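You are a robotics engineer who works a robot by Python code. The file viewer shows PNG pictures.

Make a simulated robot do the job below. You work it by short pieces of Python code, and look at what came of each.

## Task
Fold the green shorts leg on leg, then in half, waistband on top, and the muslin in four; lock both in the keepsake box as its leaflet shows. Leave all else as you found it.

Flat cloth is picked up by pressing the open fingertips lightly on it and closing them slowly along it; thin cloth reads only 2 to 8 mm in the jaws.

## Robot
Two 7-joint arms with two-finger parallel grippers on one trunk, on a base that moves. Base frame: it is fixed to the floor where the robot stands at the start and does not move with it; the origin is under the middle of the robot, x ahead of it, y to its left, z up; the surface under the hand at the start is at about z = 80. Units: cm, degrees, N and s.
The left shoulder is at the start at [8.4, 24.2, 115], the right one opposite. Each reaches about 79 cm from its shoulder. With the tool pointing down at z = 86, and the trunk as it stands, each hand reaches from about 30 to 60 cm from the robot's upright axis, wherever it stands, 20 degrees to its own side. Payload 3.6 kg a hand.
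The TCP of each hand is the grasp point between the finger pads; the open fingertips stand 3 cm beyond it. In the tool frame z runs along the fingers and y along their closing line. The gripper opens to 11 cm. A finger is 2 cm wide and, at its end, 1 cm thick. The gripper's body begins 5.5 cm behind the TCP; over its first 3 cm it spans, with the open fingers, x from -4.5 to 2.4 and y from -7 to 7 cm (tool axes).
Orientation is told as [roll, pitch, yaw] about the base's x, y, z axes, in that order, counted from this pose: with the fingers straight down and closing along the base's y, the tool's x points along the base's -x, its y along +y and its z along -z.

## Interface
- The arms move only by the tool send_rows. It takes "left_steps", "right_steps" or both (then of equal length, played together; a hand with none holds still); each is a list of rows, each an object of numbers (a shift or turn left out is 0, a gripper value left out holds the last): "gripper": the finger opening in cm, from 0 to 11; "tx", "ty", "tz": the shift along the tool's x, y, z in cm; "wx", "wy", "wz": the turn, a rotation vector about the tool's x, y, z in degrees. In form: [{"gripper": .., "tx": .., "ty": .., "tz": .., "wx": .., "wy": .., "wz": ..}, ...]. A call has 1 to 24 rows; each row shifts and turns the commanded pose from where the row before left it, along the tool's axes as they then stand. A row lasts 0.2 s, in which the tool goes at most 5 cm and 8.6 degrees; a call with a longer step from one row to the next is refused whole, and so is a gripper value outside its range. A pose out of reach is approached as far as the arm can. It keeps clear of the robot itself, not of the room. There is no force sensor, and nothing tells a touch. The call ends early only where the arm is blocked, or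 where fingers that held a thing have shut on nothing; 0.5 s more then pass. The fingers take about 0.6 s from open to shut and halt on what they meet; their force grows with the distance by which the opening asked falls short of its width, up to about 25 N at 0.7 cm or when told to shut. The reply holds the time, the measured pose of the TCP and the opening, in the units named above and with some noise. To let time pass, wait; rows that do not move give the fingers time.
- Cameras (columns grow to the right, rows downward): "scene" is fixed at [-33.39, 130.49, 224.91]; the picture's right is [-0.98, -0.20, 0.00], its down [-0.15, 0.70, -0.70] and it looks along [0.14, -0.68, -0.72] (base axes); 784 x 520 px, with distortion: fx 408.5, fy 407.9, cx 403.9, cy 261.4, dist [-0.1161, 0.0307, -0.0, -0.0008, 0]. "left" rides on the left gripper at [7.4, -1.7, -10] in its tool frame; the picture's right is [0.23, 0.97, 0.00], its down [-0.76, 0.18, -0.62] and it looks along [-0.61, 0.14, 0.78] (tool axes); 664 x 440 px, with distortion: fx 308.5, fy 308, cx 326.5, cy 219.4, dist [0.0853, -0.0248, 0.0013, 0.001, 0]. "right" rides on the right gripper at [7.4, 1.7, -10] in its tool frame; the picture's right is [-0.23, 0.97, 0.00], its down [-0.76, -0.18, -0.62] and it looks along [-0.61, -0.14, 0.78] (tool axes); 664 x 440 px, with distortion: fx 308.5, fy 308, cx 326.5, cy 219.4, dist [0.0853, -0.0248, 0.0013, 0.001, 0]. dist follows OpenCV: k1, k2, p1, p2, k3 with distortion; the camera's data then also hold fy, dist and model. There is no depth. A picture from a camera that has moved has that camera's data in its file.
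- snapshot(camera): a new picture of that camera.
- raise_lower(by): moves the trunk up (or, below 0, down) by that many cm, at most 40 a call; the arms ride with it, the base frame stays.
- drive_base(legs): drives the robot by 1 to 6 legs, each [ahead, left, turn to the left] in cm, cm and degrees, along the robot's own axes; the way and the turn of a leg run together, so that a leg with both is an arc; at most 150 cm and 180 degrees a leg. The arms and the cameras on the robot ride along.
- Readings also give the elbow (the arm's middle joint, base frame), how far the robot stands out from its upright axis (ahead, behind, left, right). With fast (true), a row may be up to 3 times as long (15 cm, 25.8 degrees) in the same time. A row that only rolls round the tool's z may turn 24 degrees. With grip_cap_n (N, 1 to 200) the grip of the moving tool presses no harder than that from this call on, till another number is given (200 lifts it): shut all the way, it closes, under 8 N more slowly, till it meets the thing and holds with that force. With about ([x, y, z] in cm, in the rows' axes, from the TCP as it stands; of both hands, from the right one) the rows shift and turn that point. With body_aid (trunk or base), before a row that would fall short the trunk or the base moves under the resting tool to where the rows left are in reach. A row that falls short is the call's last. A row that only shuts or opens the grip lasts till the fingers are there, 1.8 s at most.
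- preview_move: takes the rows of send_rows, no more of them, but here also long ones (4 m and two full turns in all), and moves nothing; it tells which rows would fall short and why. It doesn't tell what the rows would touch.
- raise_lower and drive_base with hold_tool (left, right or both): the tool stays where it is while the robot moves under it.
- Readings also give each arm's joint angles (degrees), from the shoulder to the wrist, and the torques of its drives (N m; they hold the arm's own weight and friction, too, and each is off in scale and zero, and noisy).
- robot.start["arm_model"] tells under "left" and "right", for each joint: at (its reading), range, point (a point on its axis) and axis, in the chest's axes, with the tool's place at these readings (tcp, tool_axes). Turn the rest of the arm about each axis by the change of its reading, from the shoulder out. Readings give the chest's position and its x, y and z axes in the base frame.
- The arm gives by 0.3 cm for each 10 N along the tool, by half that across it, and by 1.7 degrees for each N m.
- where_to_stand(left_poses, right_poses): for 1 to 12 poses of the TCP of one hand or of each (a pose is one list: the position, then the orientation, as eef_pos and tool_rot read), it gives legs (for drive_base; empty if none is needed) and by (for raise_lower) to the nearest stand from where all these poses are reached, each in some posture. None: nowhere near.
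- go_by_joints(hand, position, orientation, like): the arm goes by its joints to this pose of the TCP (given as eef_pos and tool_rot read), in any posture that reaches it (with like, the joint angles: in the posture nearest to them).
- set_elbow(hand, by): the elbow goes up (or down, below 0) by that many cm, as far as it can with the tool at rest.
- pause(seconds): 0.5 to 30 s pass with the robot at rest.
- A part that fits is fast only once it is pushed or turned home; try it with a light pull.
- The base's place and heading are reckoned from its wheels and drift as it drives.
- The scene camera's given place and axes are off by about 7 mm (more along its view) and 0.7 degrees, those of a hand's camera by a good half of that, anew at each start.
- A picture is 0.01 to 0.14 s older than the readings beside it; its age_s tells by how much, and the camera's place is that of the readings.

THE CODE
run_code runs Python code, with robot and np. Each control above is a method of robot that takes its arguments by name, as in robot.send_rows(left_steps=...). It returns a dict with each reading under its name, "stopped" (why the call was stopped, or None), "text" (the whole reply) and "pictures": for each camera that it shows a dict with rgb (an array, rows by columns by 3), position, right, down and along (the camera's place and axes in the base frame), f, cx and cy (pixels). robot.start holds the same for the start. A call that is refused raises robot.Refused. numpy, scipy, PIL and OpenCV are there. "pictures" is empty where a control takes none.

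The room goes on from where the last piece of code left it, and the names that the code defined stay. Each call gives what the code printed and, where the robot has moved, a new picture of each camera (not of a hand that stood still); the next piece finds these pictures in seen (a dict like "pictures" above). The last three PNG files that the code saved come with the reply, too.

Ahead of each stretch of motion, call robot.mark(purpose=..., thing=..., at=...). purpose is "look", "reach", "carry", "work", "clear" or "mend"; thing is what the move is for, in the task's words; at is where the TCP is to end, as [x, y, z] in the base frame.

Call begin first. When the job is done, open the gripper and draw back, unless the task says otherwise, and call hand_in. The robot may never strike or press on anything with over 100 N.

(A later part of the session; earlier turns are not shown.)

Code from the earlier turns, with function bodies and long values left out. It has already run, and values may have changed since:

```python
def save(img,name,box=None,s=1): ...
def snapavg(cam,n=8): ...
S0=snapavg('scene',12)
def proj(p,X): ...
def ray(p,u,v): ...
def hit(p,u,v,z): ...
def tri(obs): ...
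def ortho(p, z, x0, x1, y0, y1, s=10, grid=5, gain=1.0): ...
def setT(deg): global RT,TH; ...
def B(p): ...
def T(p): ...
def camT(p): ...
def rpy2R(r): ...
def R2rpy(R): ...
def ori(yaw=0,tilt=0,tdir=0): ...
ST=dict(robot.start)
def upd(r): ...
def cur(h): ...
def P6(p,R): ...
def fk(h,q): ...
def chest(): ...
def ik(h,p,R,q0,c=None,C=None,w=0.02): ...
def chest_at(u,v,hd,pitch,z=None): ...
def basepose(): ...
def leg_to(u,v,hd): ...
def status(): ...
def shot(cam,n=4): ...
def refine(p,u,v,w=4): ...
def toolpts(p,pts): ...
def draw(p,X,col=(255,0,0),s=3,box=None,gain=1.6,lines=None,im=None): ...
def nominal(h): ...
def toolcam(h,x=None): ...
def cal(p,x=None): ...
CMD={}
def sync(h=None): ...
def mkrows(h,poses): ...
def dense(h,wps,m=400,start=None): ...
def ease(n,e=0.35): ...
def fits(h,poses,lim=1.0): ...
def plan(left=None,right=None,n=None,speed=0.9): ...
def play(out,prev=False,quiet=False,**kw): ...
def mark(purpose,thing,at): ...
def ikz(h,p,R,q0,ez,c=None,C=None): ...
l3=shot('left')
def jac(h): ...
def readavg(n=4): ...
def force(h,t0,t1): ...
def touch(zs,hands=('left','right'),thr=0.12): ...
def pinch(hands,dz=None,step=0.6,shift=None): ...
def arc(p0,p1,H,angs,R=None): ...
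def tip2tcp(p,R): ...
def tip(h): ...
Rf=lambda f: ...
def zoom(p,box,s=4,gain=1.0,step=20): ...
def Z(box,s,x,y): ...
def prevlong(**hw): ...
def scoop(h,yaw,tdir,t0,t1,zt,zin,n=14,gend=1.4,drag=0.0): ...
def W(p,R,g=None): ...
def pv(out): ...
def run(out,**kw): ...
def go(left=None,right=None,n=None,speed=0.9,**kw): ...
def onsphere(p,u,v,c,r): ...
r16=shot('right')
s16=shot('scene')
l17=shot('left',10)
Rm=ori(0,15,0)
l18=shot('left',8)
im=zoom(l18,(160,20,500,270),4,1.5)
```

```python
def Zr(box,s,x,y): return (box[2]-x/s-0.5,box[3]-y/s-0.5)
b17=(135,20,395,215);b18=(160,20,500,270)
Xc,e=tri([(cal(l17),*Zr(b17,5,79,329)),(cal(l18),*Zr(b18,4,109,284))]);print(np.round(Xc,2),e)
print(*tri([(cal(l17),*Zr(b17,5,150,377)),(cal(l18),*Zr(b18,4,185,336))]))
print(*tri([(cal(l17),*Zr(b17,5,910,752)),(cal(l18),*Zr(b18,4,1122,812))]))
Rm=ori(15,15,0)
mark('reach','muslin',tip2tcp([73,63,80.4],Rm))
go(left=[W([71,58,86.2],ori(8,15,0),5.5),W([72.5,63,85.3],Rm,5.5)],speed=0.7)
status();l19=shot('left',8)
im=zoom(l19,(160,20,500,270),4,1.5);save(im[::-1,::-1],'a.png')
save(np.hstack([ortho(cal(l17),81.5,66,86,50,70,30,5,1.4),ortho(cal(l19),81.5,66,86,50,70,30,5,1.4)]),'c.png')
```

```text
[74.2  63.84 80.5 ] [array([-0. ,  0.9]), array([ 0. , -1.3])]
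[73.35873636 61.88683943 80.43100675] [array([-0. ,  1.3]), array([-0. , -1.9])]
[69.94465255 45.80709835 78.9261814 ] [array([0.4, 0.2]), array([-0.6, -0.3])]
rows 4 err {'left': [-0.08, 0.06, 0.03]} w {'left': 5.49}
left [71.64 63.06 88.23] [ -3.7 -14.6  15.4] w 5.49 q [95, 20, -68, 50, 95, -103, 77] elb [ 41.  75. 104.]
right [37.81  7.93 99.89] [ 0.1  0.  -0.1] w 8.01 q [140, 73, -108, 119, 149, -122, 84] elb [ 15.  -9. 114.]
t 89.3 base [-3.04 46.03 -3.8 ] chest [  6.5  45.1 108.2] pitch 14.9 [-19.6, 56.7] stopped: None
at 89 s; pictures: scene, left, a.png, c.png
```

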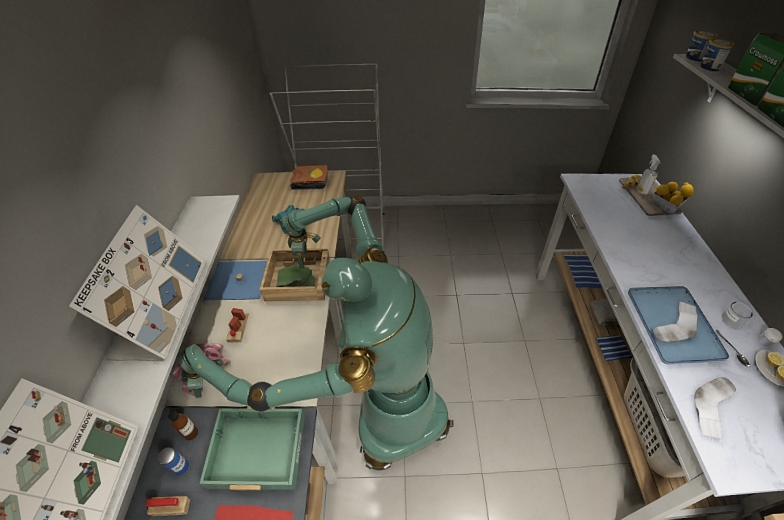

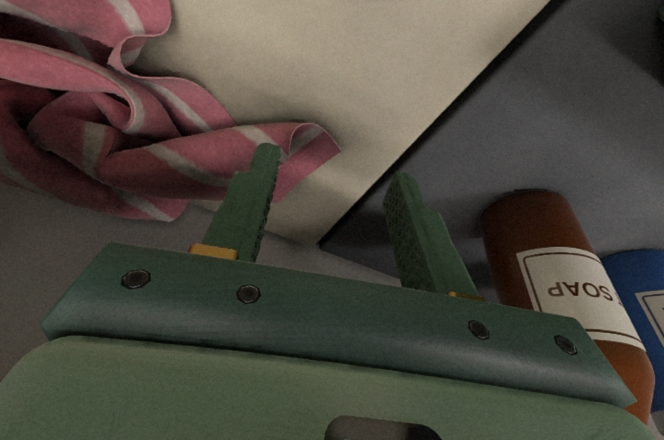

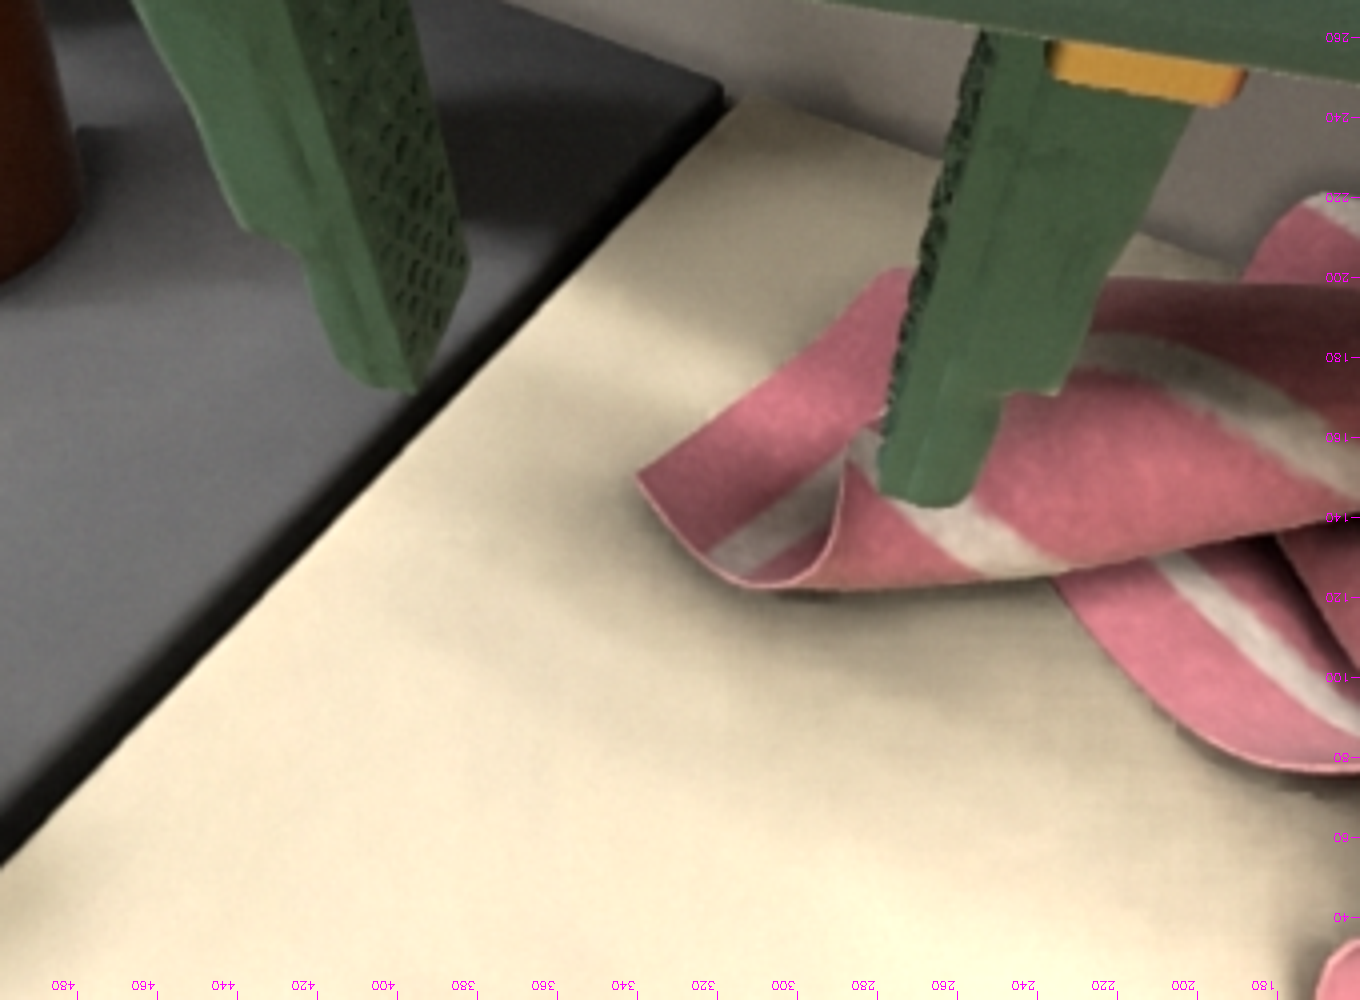

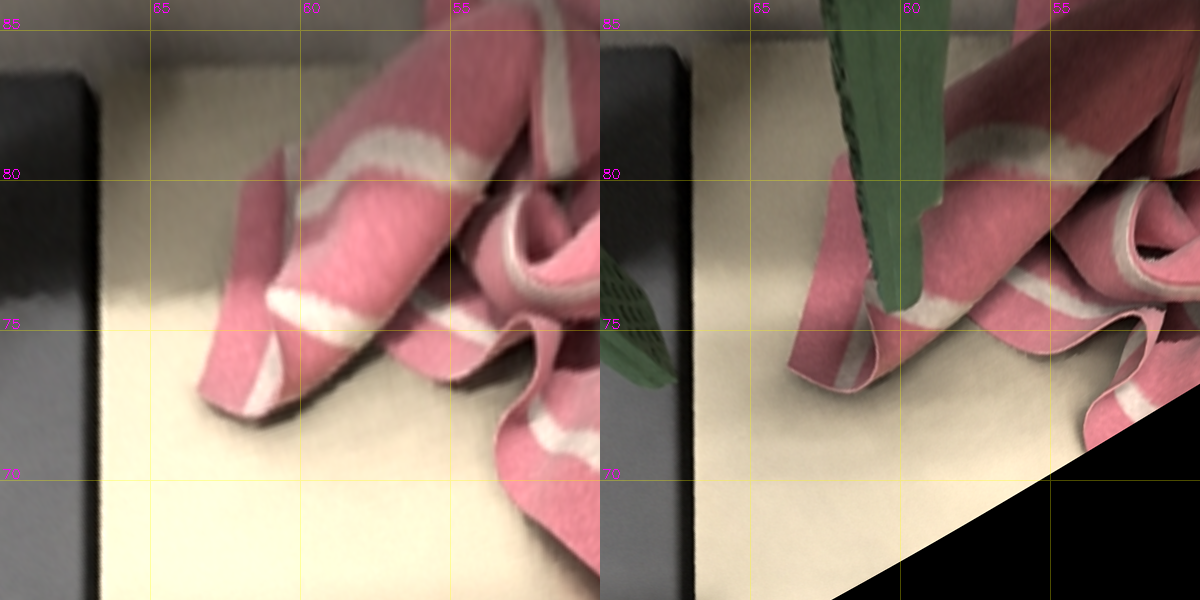

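```python
Xc,e=tri([(cal(l18),*Zr(b18,4,109,284)),(cal(l19),*Zr(b18,4,636,477))]);print(np.round(Xc,2),e)
print('stripe end',*tri([(cal(l18),*Zr(b18,4,168,331)),(cal(l19),*Zr(b18,4,707,557))]))
print('lip',*tri([(cal(l17),*Zr(b17,5,219,280)),(cal(l19),*Zr(b18,4,846,456))]))
print('corner 17/19',*tri([(cal(l17),*Zr(b17,5,79,329)),(cal(l19),*Zr(b18,4,636,477))]))
print('table corner',*tri([(cal(l17),*Zr(b17,5,105,65)),(cal(l19),*Zr(b18,4,755,90))]))
```

```text
[74.66 64.15 80.24] [array([-0.6,  0.8]), array([ 0.7, -0.8])]
stripe end [73.86198769 62.4762167  80.25624706] [array([-0.9,  1.3]), array([ 1.2, -1.4])]
lip [77.14644503 61.37787509 80.19147324] [array([-0.1,  0. ]), array([0.1, 0. ])]
corner 17/19 [75.58212595 64.40418571 79.13404793] [array([0.7, 0.2]), array([-1.2, -0.5])]
table corner [101.73625973  72.7718331   70.0489405 ] [array([0.5, 0.5]), array([-0.6, -0.7])]
at 89 s; pictures: none, as the robot has not moved
```

```python
Rm=ori(5,14,5)
go(left=[W([74.6,64.4,83.6],Rm,3.7),W([75.0,64.2,82.2],Rm),W([75.0,63.6,81.3],Rm)],n=6)
z=CMD['left'][0][2]
touch([z-0.45,z-0.75,z-1.0,z-1.25,z-1.5],hands=('left',),thr=0.12);print(np.round(tip('left'),2))
l20=shot('left',8)
im=zoom(l20,(160,20,500,270),4,1.8);save(im[::-1,::-1],'a.png')
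```

```text
rows 6 err {'left': [-0.01, 0.02, -0.04]} w {'left': 3.7}
left 83.76 dz 0.04 F [0.5 0.6 0.7] [21.14, -0.46, 1.98, 1.63, -0.21, 0.22, -0.04]
left 83.46 dz 0.13 F [1.4 0.  2.4] [19.73, 0.04, 1.7, 1.52, -0.17, -0.02, -0.03]
[75.   63.6  80.55]
at 92 s; pictures: scene, left, a.png
```

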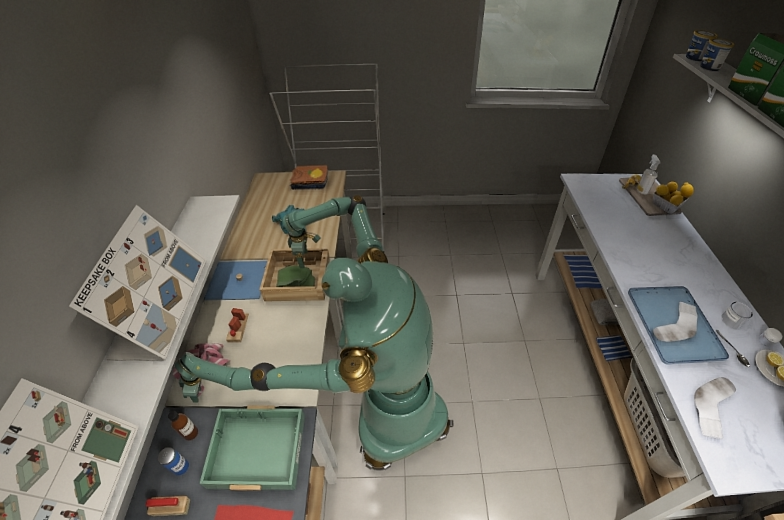

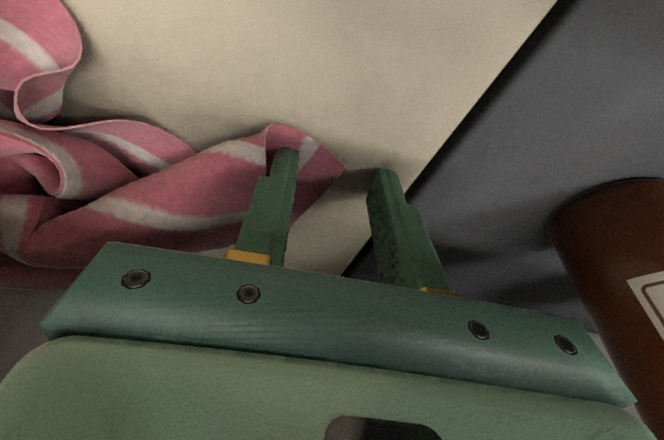

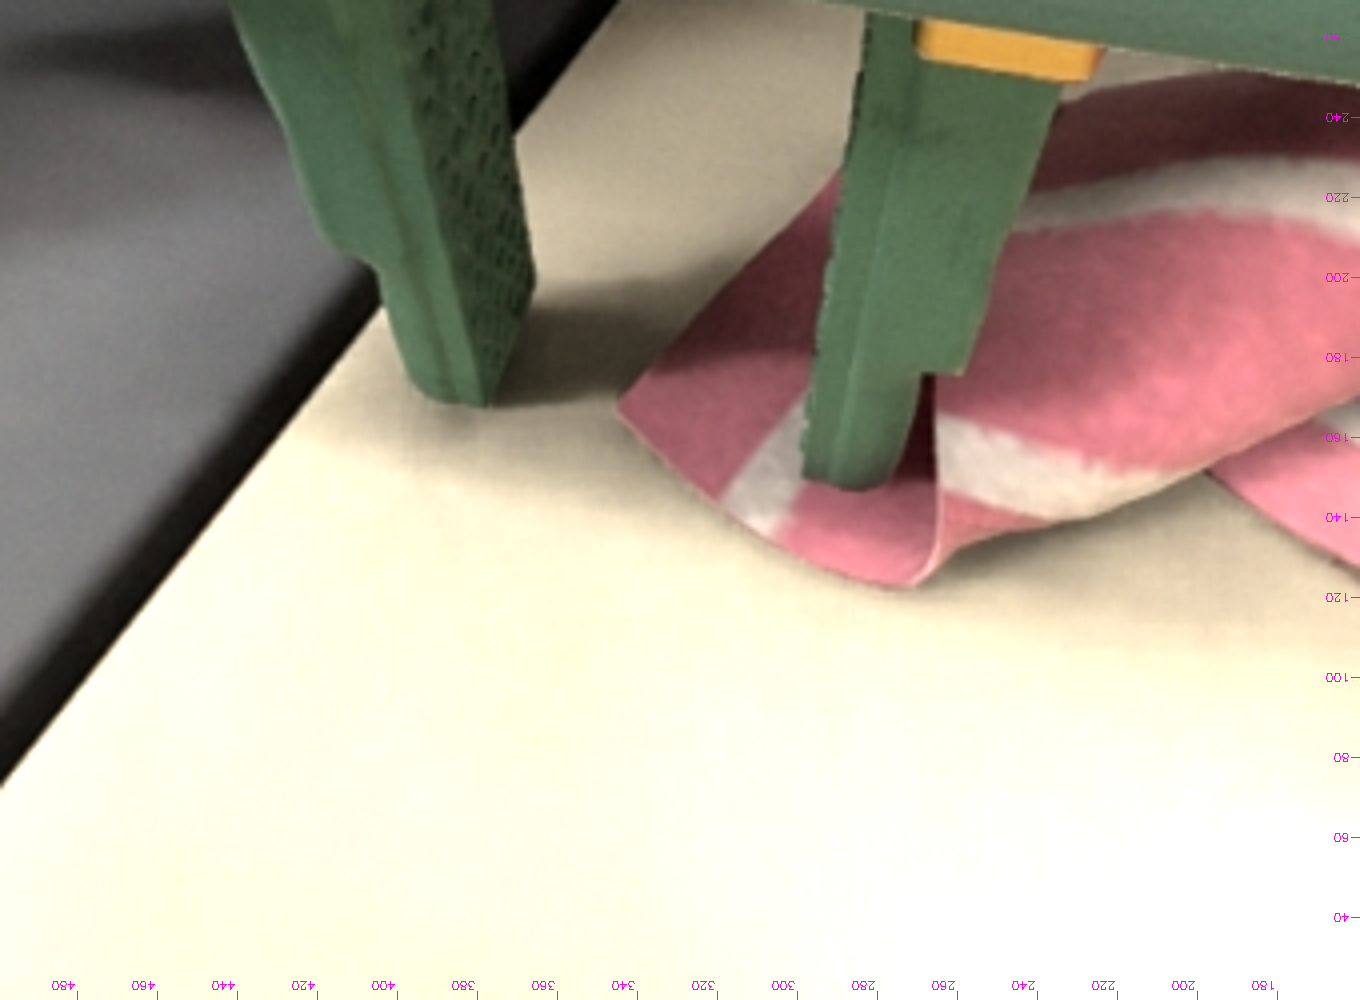

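```python
pinch(('left',),dz={'left':-0.1},shift={'left':[0.1,-1.3,0]},step=0.35)
l21=shot('left',8)
im=zoom(l21,(200,60,460,270),5,2.0);save(im[::-1,::-1],'a.png')
```

```text
rows 9 err {'left': [-0.15, 0.11, 0.19]} w {'left': 0.0}
at 94 s; pictures: scene, left, a.png
```

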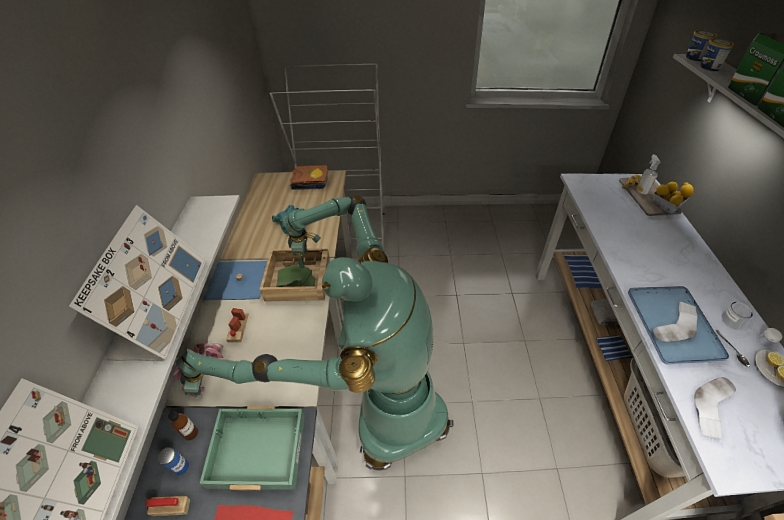

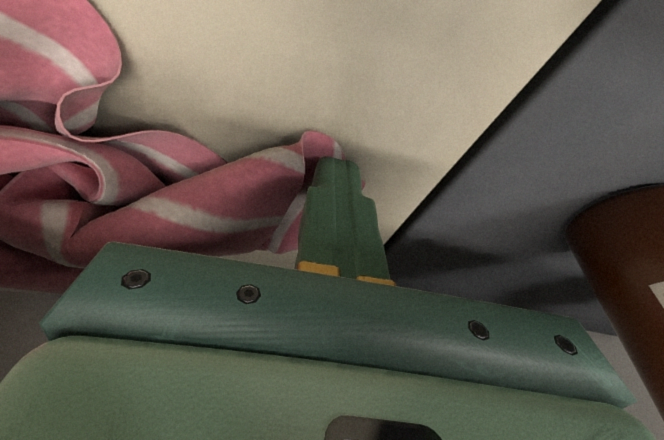

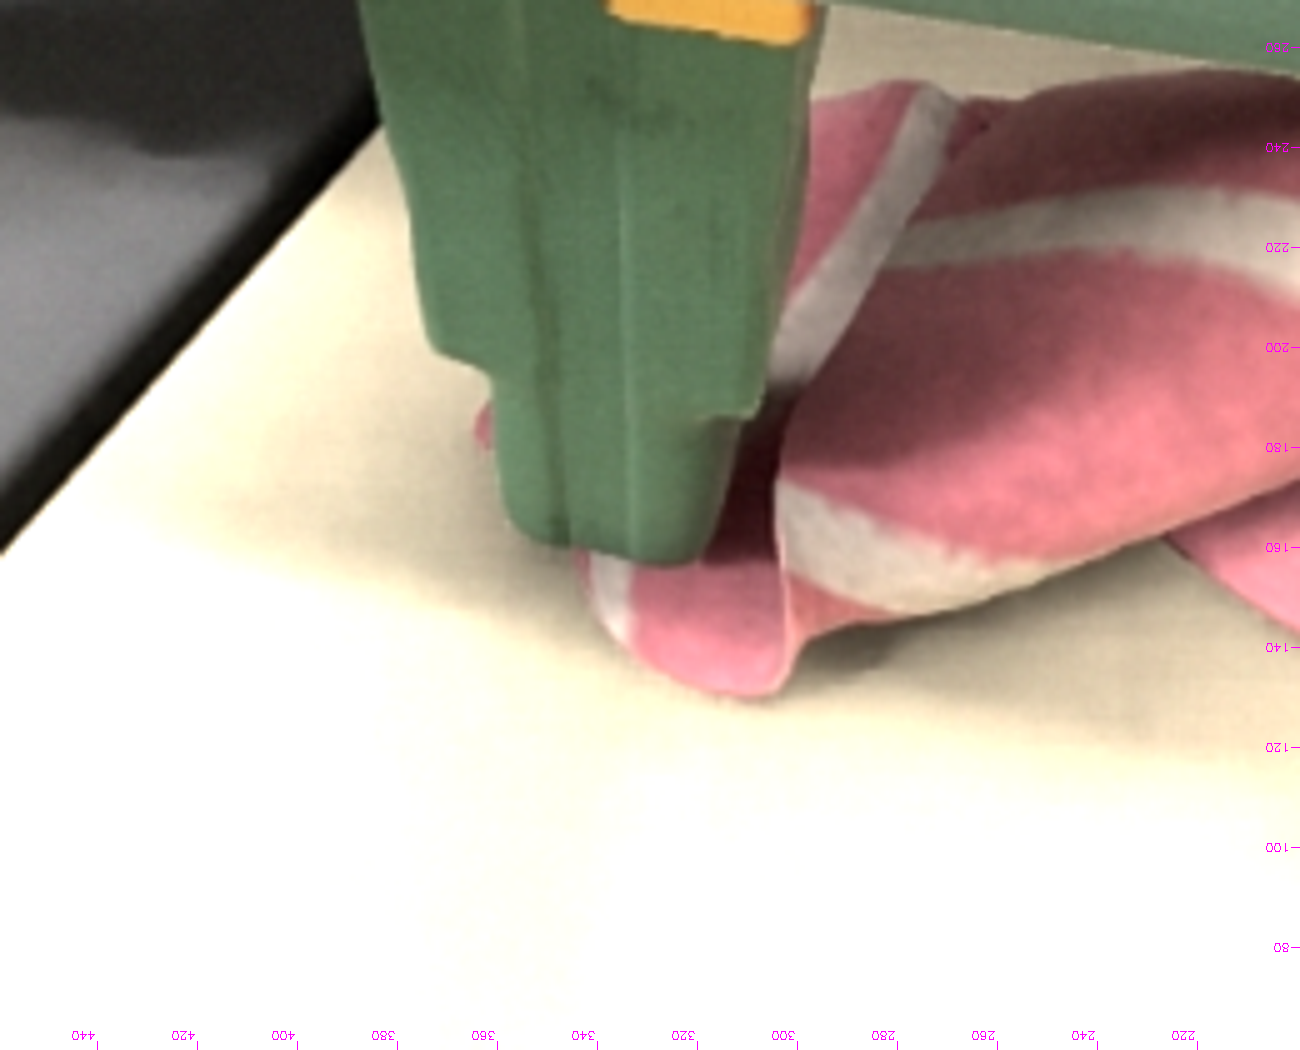

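```python
t0=tip('left');t1=np.array([57,60.5,80.13]);o=[]
for f in ease(14,0.6):
    th=14*(1-min(1,f*1.15));R=ori(5+15*f,th,5+15*f);c=t0+(t1-t0)*f
    c[2]=(80.22*(1-f)+80.13*f)+0.95*np.sin(np.radians(th));o.append((tip2tcp(c,R),R,None))
mark('mend','muslin',o[-1][0])
run({'left':o});status()
l22=shot('left',8);s22=shot('scene')
im=zoom(l22,(100,20,500,290),3,1.7);save(im[::-1,::-1],'a.png')
save(np.clip(s22['rgb']*1.4,0,255),'b.png',(165,320,285,410),9)
```

```text
rows 14 err {'left': [0.04, 0.05, 0.26]} w {'left': 0.0}
left [57.04 60.55 83.39] [ 0.4 -0.1 20.3] w 0.0 q [87, 33, -72, 86, 114, -119, 114] elb [ 38.  82. 100.]
right [37.8   7.95 99.89] [ 0.1  0.  -0.1] w 8.01 q [140, 73, -108, 119, 148, -122, 84] elb [ 15.  -9. 114.]
t 97.2 base [-3.04 46.03 -3.8 ] chest [  6.5  45.1 108.3] pitch 14.8 [-19.6, 56.7] stopped: None
at 97 s; pictures: scene, left, a.png, b.png
```

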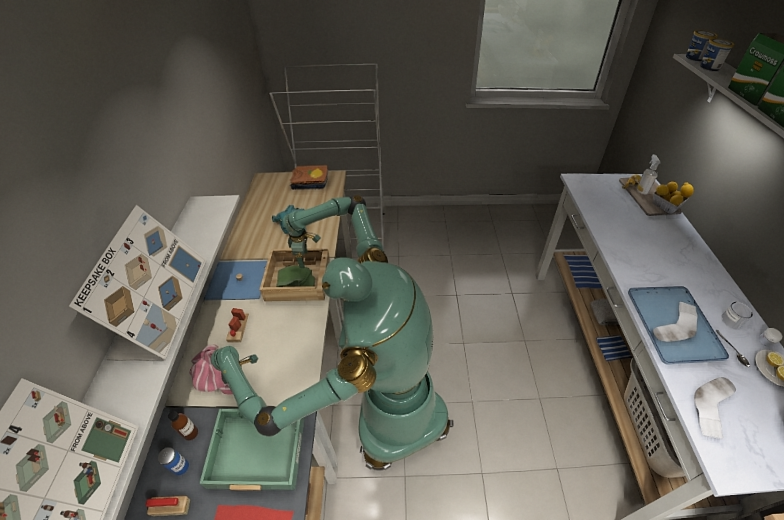

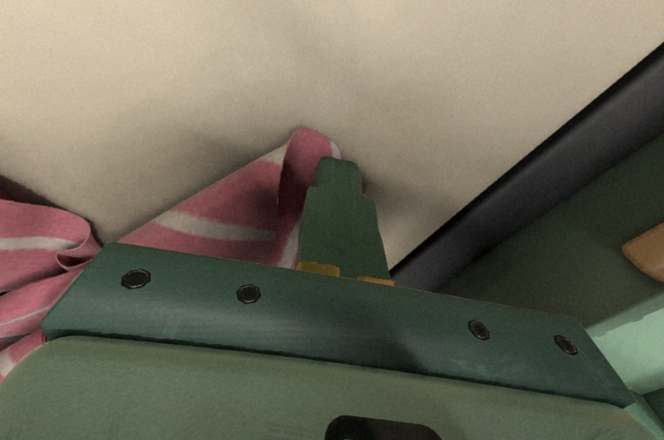

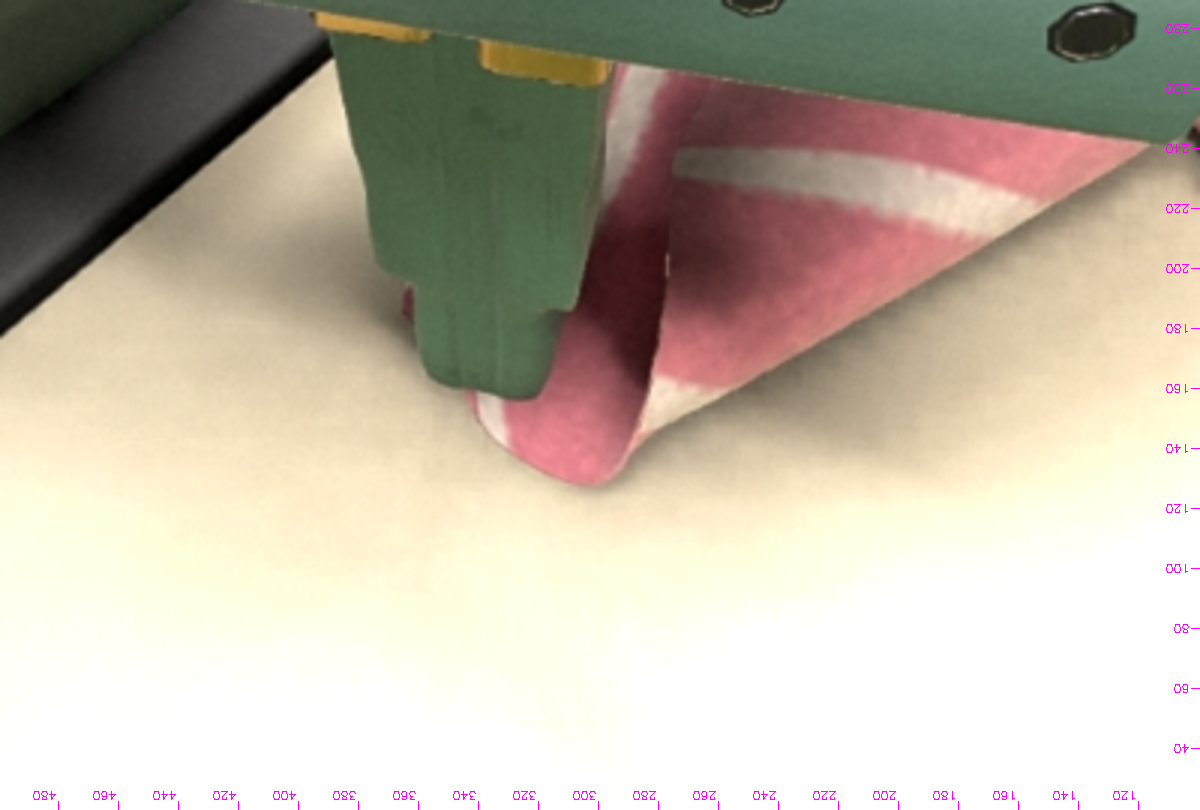

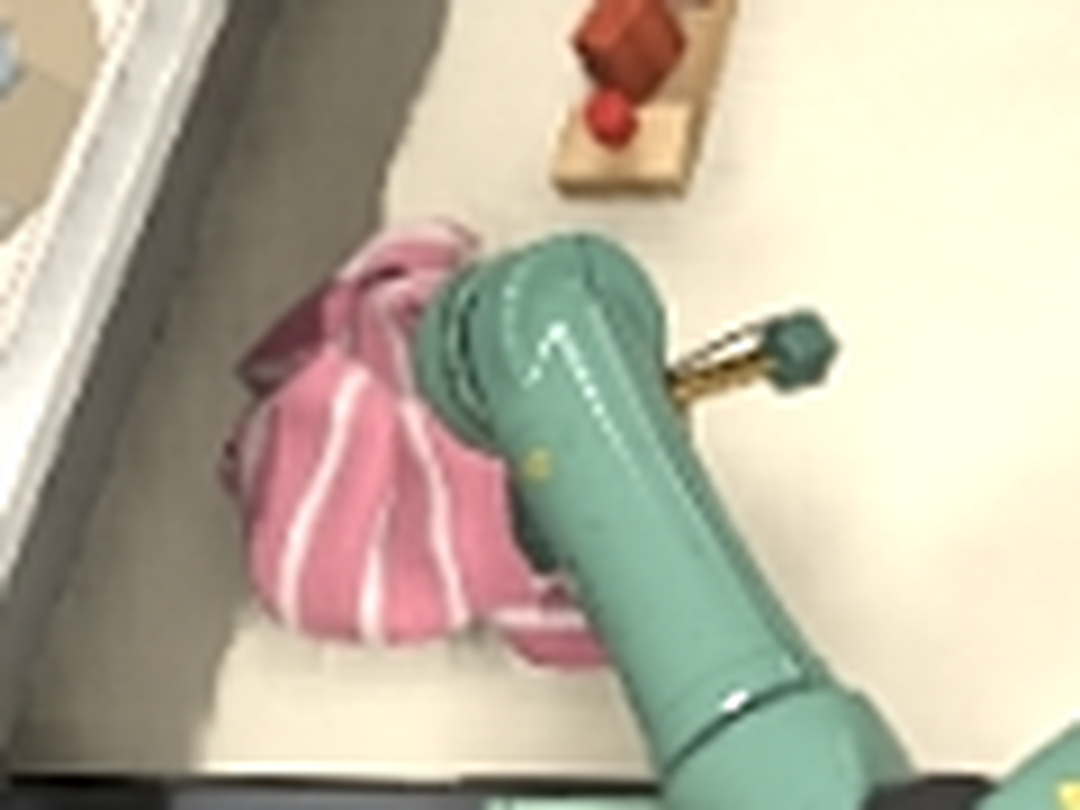

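```python
yw=20;dy=np.array([-np.sin(np.radians(yw)),np.cos(np.radians(yw)),0]);o0=tip('left');o=[]
for g,th in[(0,6),(1.3,10),(2.0,10),(2.7,9),(3.3,8),(3.9,7),(3.9,3),(3.9,0)]:
    R=ori(yw,th,yw-90);s_=np.sin(np.radians(th));c=o0-dy*g/2;c[2]=80.22+0.7*s_+g/2*s_
    o.append((tip2tcp(c,R),R,g))
mark('reach','muslin',o[-1][0])
run({'left':o});status()
l23=shot('left',8)
im=zoom(l23,(160,40,460,280),4,1.8);save(im[::-1,::-1],'a.png')
```

```text
rows 8 err {'left': [-0.05, -0.0, 0.18]} w {'left': 3.92}
left [57.61 58.66 83.4 ] [ 0.3 -0.1 20.1] w 3.92 q [88, 30, -73, 83, 114, -118, 114] elb [ 38.  80. 100.]
right [37.81  7.95 99.9 ] [ 0.1  0.  -0.1] w 8.01 q [140, 73, -108, 119, 148, -122, 84] elb [ 15.  -9. 114.]
t 99.2 base [-3.04 46.03 -3.8 ] chest [  6.5  45.1 108.3] pitch 14.8 [-19.6, 56.7] stopped: None
at 99 s; pictures: scene, left, a.png
```

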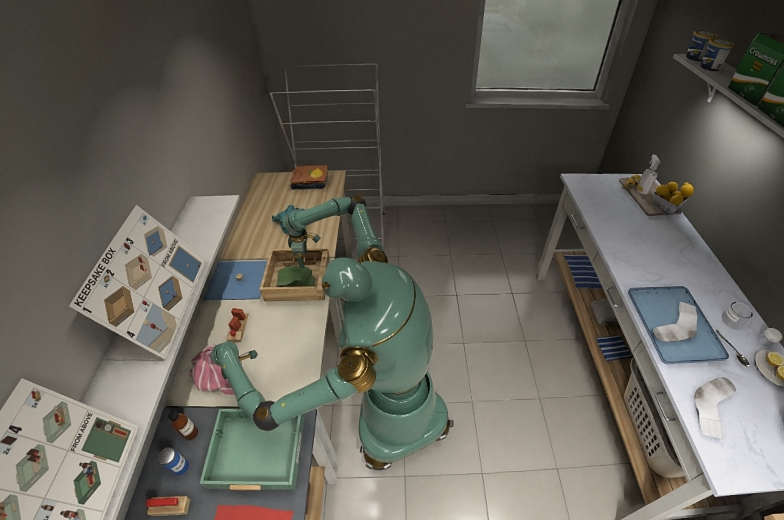

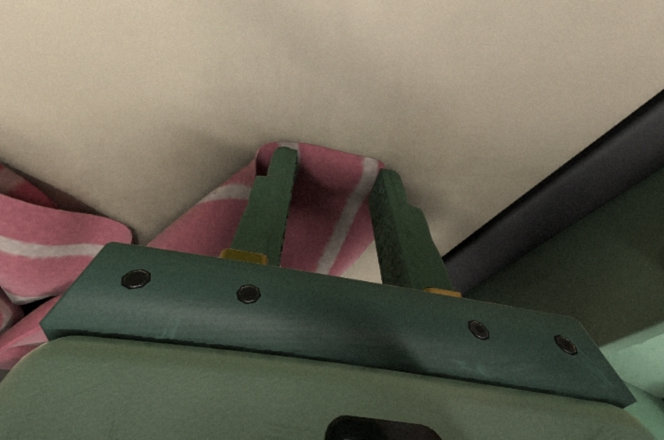

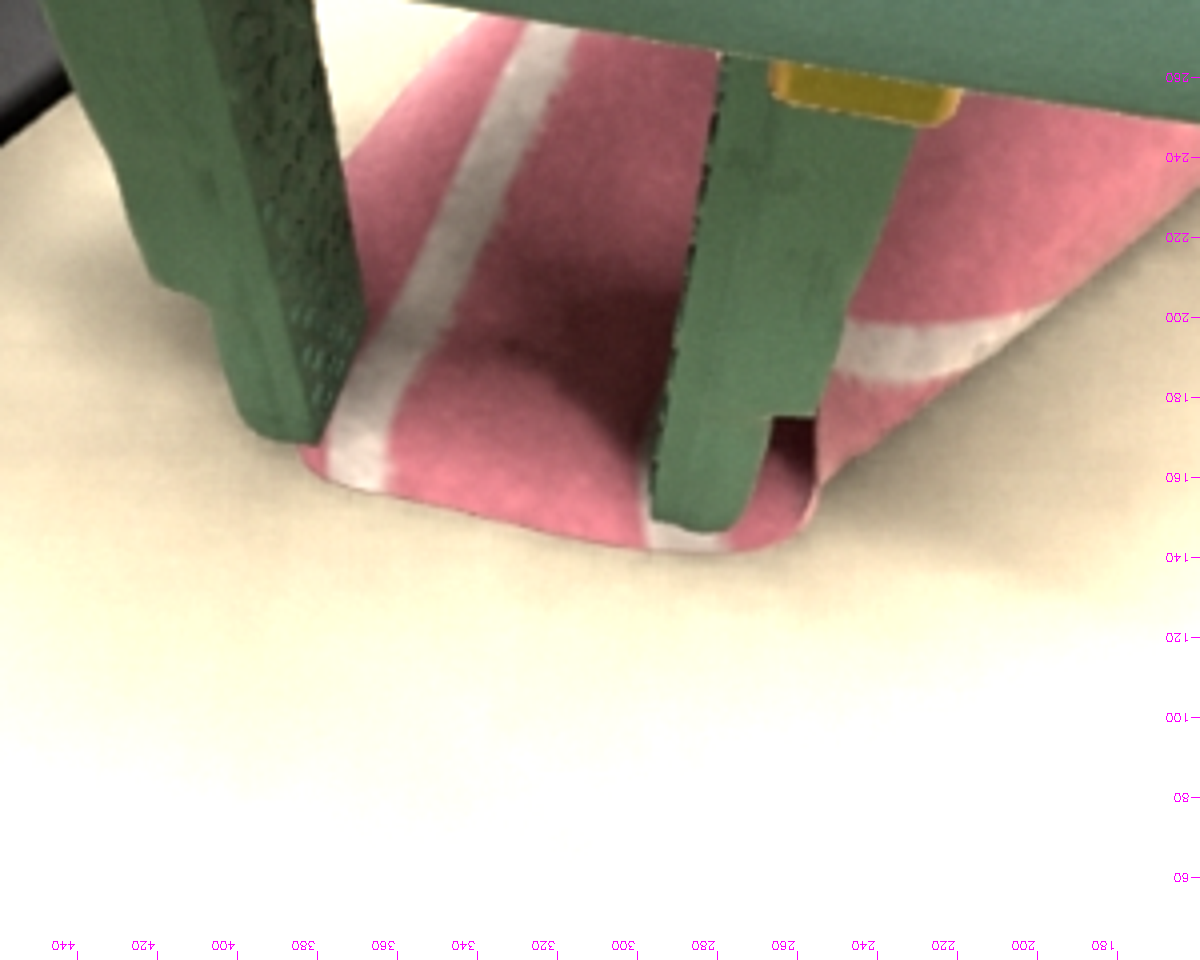

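```python
pinch(('left',),shift={'left':(dy*0.4).tolist()},step=0.33)
l24=shot('left',8)
im=zoom(l24,(200,60,460,270),5,2.0);save(im[::-1,::-1],'a.png')
```

```text
rows 10 err {'left': [-0.06, -0.08, 0.16]} w {'left': 0.17}
at 103 s; pictures: scene, left, a.png
```

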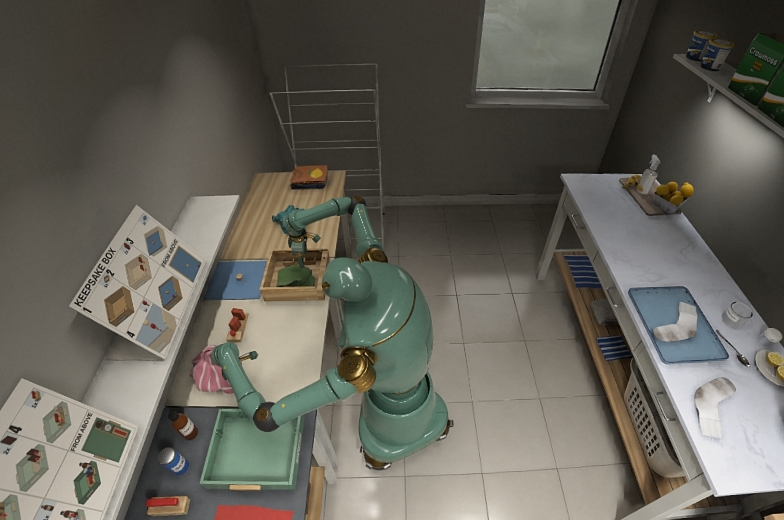

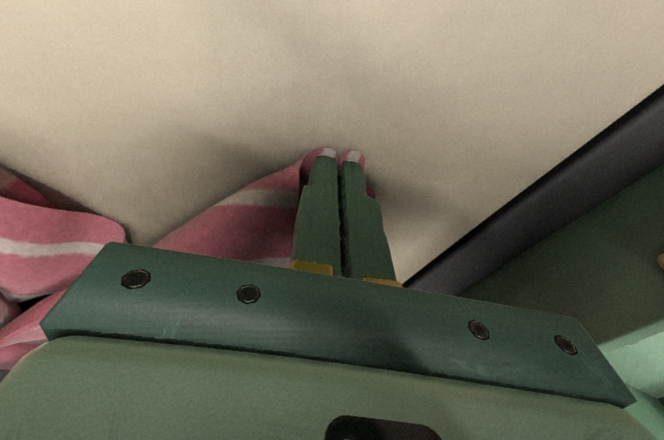

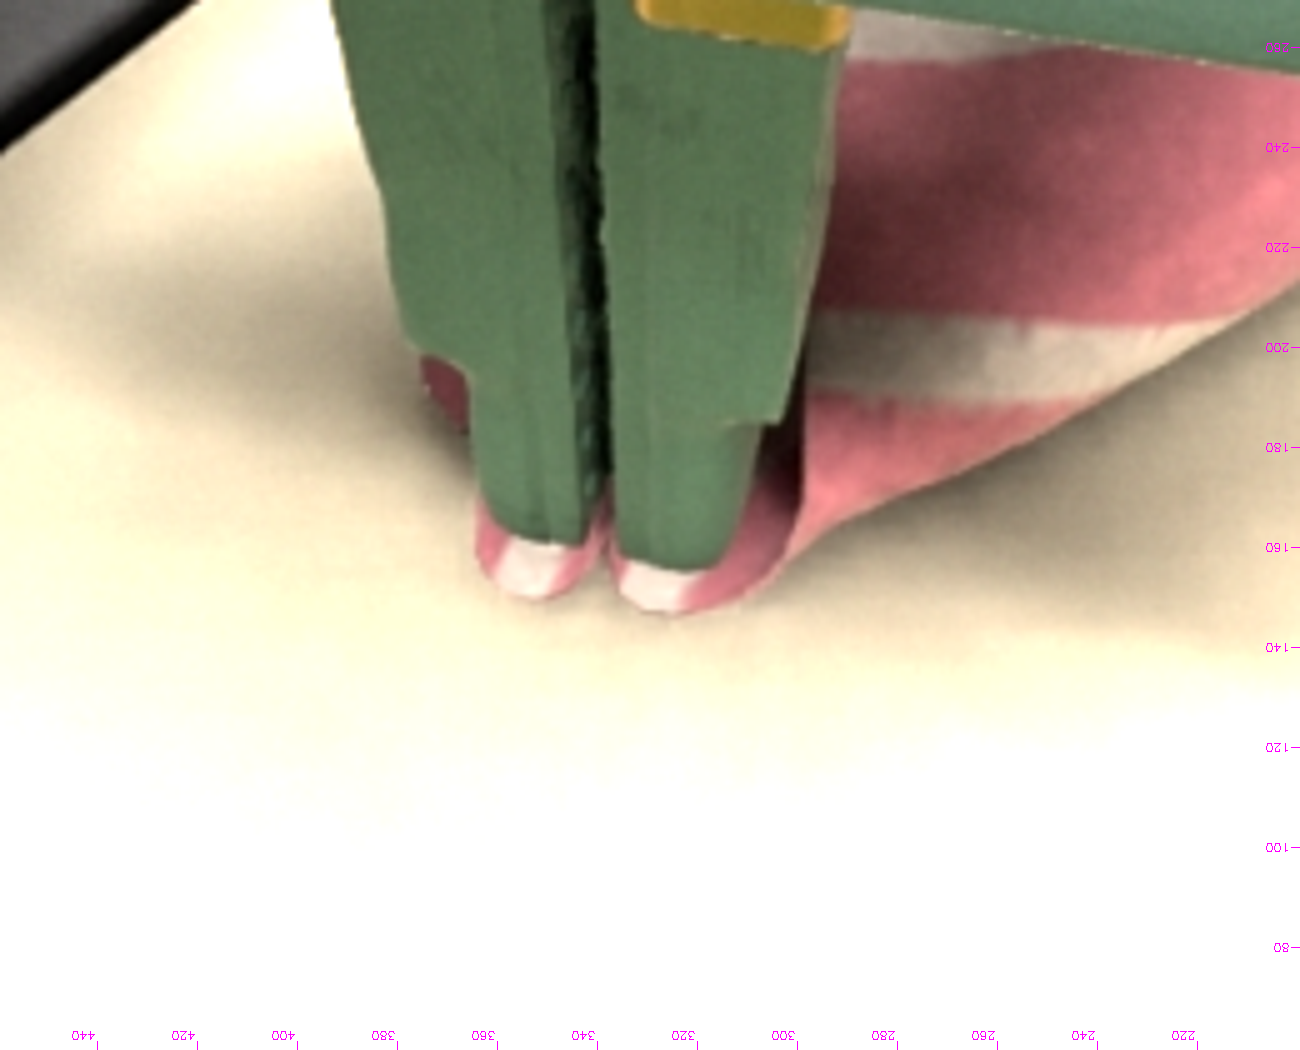

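```python
def ikpath(h,wps,ez=None,show=True):
    q=np.array(ST[h+'_joint angles'])
    for w in wps:
        q,e,pts=(ik(h,np.array(w[0],float),w[1],q) if ez is None else ikz(h,np.array(w[0],float),w[1],q,ez))
        if show: print(h,np.round(w[0]),np.round(q),round(e,2),'elb',np.round(pts[3]),'wr',np.round(pts[5]))
wl=[W([53,58,90],ori(10,10,0)),W([48,56,106],ori(0,40,-20)),W([47,50,122],ori(-20,65,-30))]
ikpath('left',wl)
for wr in ([([38,14,103],ori(60,45,65))],[([38,16,103],ori(60,60,65))],[([36,18,100],ori(45,50,60))]):
    ikpath('right',wr)
    print(pv(plan(left=wl,right=wr,speed=0.7)))
```

```text
left [52. 58. 93.] [  98.   37.  -74.  106.  121. -123.  123.] 0.0 elb [ 38.  84. 106.] wr [ 49.  58. 112.]
left [ 46.  57. 108.] [ 110.   44.  -61.  132.  118. -121.  128.] 0.0 elb [ 35.  87. 111.] wr [ 35.  61. 123.]
left [ 45.  51. 123.] [ 117.   34.  -47.  127.  108. -119.  110.] 0.0 elb [ 37.  83. 115.] wr [ 30.  60. 131.]
right [ 38  14 103] [ 140.   90. -107.  125.  147.  -79.   -8.] 0.0 elb [  7. -10. 109.] wr [ 32.   2. 116.]
True
right [ 38  16 103] [ 147.   95. -120.  128.  150.  -63.  -22.] 0.0 elb [  5. -10. 106.] wr [ 31.   1. 113.]
True
right [ 36  18 100] [ 144.   95. -117.  138.  133.  -63.    7.] 0.0 elb [  5. -10. 107.] wr [ 29.   5. 112.]
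True
at 103 s; pictures: scene
```

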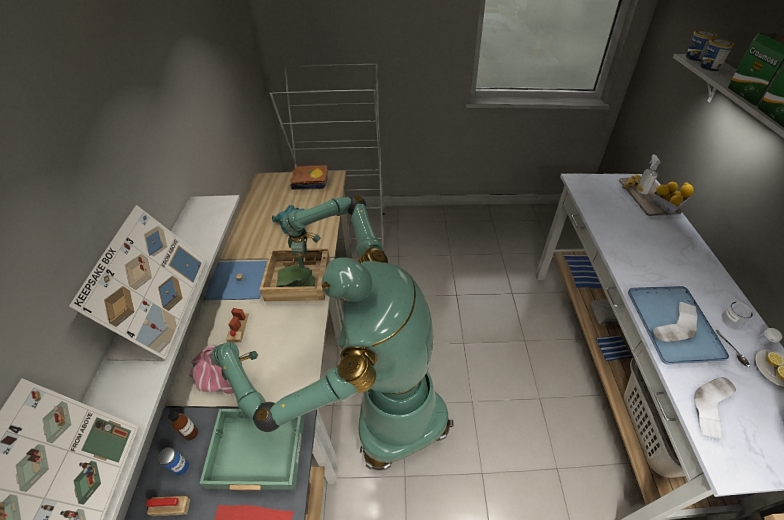

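```python
wr=[([42,22,101],ori(70,58,70),11)]
ikpath('right',wr)
mark('work','muslin',wl[-1][0])
go(left=wl,right=wr,speed=0.55);status()
r25=shot('right',6);l25=shot('left');s25=shot('scene')
save(np.clip(r25['rgb']*1.3,0,255)[::-1,::-1],'a.png',None,2)
save(np.clip(s25['rgb']*1.4,0,255),'b.png',(175,260,345,410),6)
```

```text
right [ 42  22 101] [116.  80. -95. 125. 144. -52. -29.] 0.0 elb [ 13. -10. 109.] wr [ 36.   7. 111.]
rows 23 err {'left': [0.02, -0.2, 0.0], 'right': [-0.08, 0.02, -0.01]} w {'left': 0.17, 'right': 10.89}
left [ 44.66  51.16 123.27] [-19.3 -63.   -8.1] w 0.17 q [117, 34, -48, 127, 109, -120, 111] elb [ 37.  83. 116.]
right [ 41.92  22.02 100.99] [ -0.4 -58.2  70.2] w 10.89 q [113, 80, -93, 125, 143, -52, -29] elb [ 13. -10. 109.]
t 108.2 base [-3.04 46.03 -3.8 ] chest [  6.5  45.1 108.3] pitch 14.8 [-19.6, 56.7] stopped: None
at 112 s; pictures: scene, right, left, a.png, b.png
```

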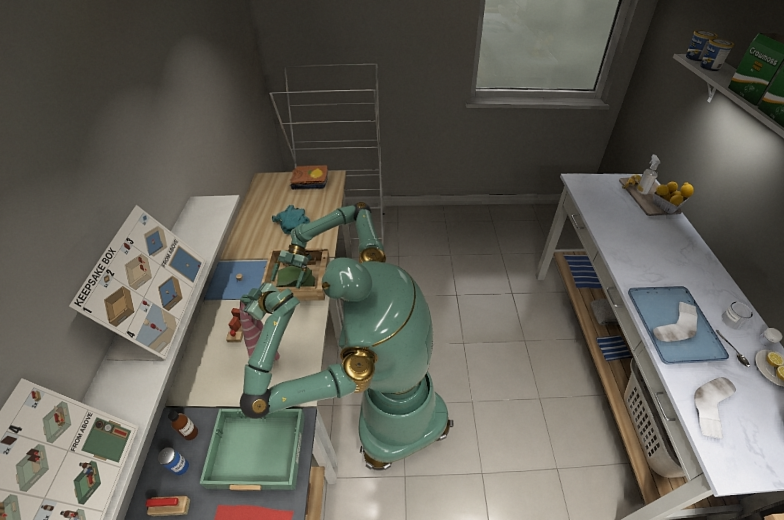

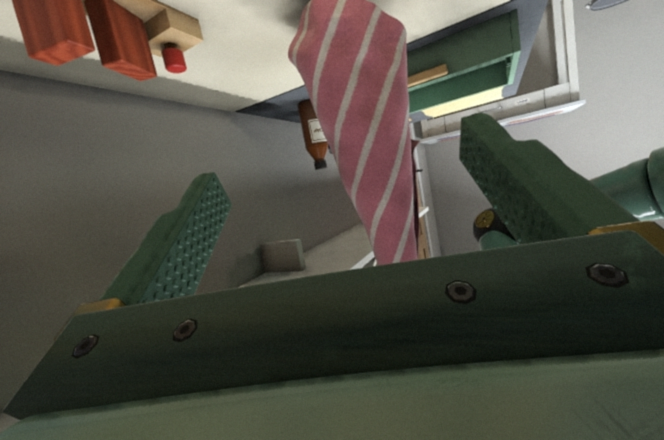

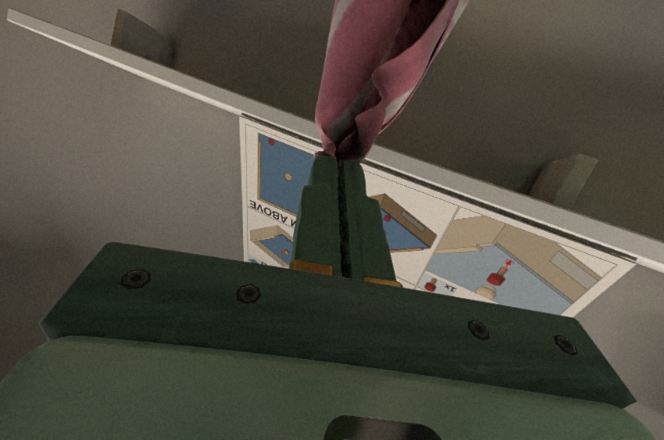

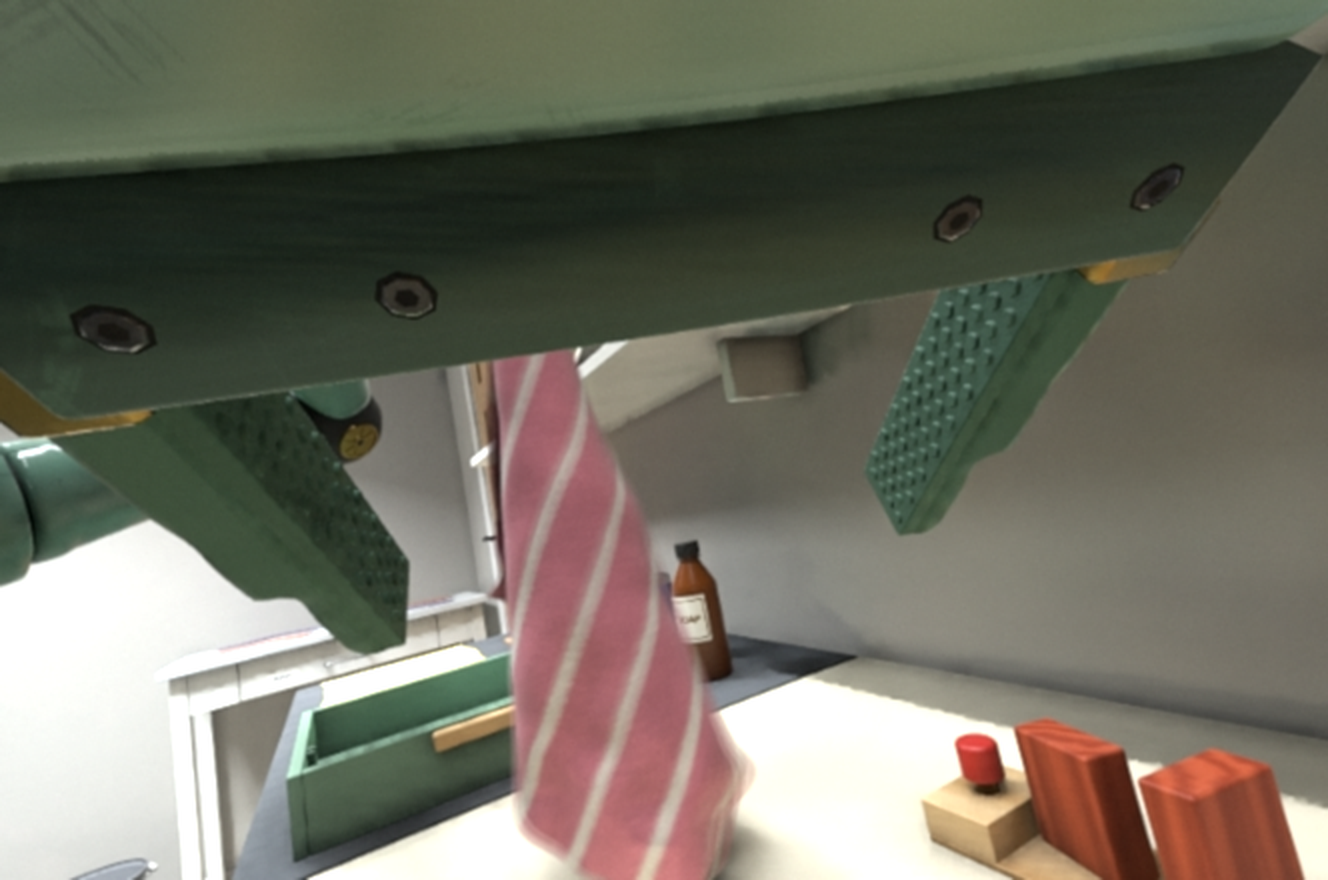

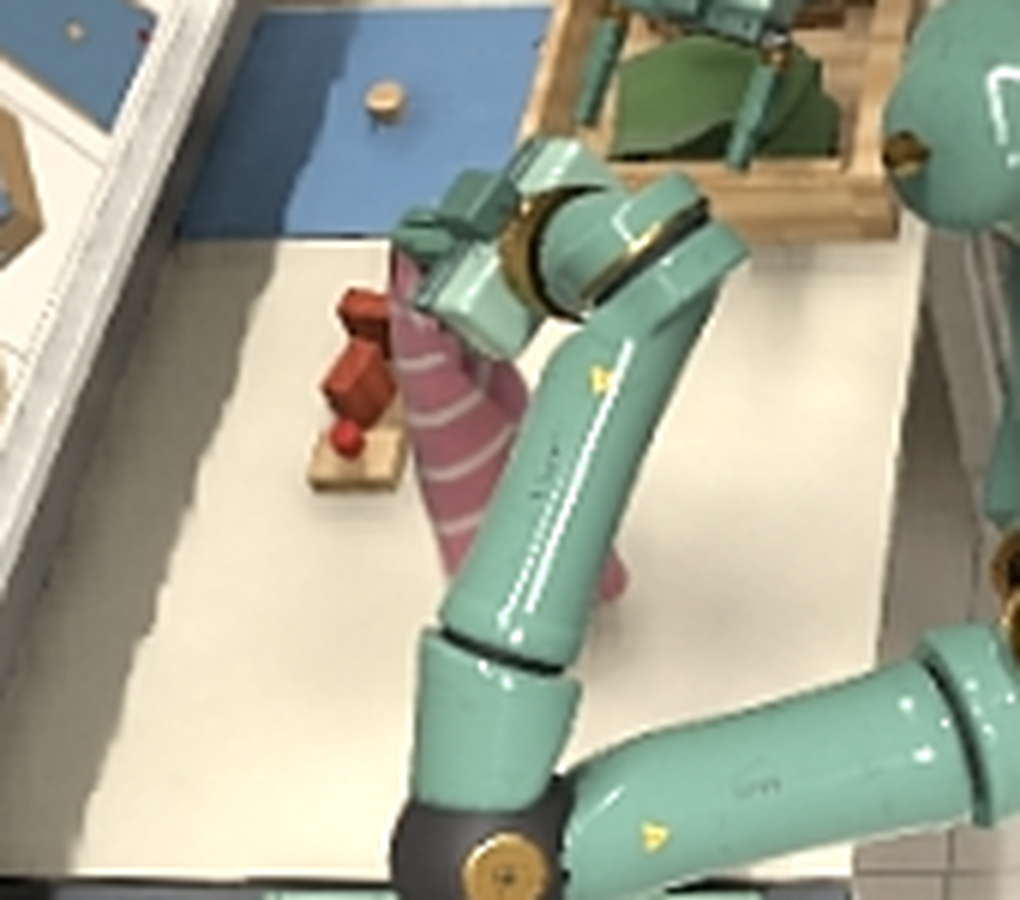

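```python
import time;time.sleep(1.5)
r26=shot('right',3);l26=shot('left',6);s26=shot('scene',3)
save(zoom(r26,(260,0,460,280),4,1.4)[::-1,::-1],'a.png')
save(zoom(l26,(220,0,660,330),3,2.2)[::-1,::-1],'b.png')
save(np.clip(s26['rgb']*1.4,0,255),'c.png',(225,280,305,380),10)
c=cal(l26);print(c['position'])
for u,v in((8,11),(9,17),(240,115),(630,259)):
    d=ray(c,u,v);print([np.round(c['position']+d*(U-c['position'][0])/d[0],1) for U in(64,66.5,69)])
```

```text
[ 32.50404582  54.25150197 121.25946624]
[array([ 64. ,  -8.4, 118.8]), array([ 66.5, -13.3, 118.6]), array([ 69. , -18.3, 118.4])]
[array([ 64. ,  -8. , 119.5]), array([ 66.5, -12.9, 119.4]), array([ 69. , -17.8, 119.3])]
[array([ 64. ,  31.5, 120.4]), array([ 66.5,  29.7, 120.4]), array([ 69. ,  27.9, 120.3])]
[array([ 64. ,  69.7, 120.4]), array([ 66.5,  70.9, 120.3]), array([ 69. ,  72.2, 120.2])]
at 112 s; pictures: a.png, b.png, c.png
```

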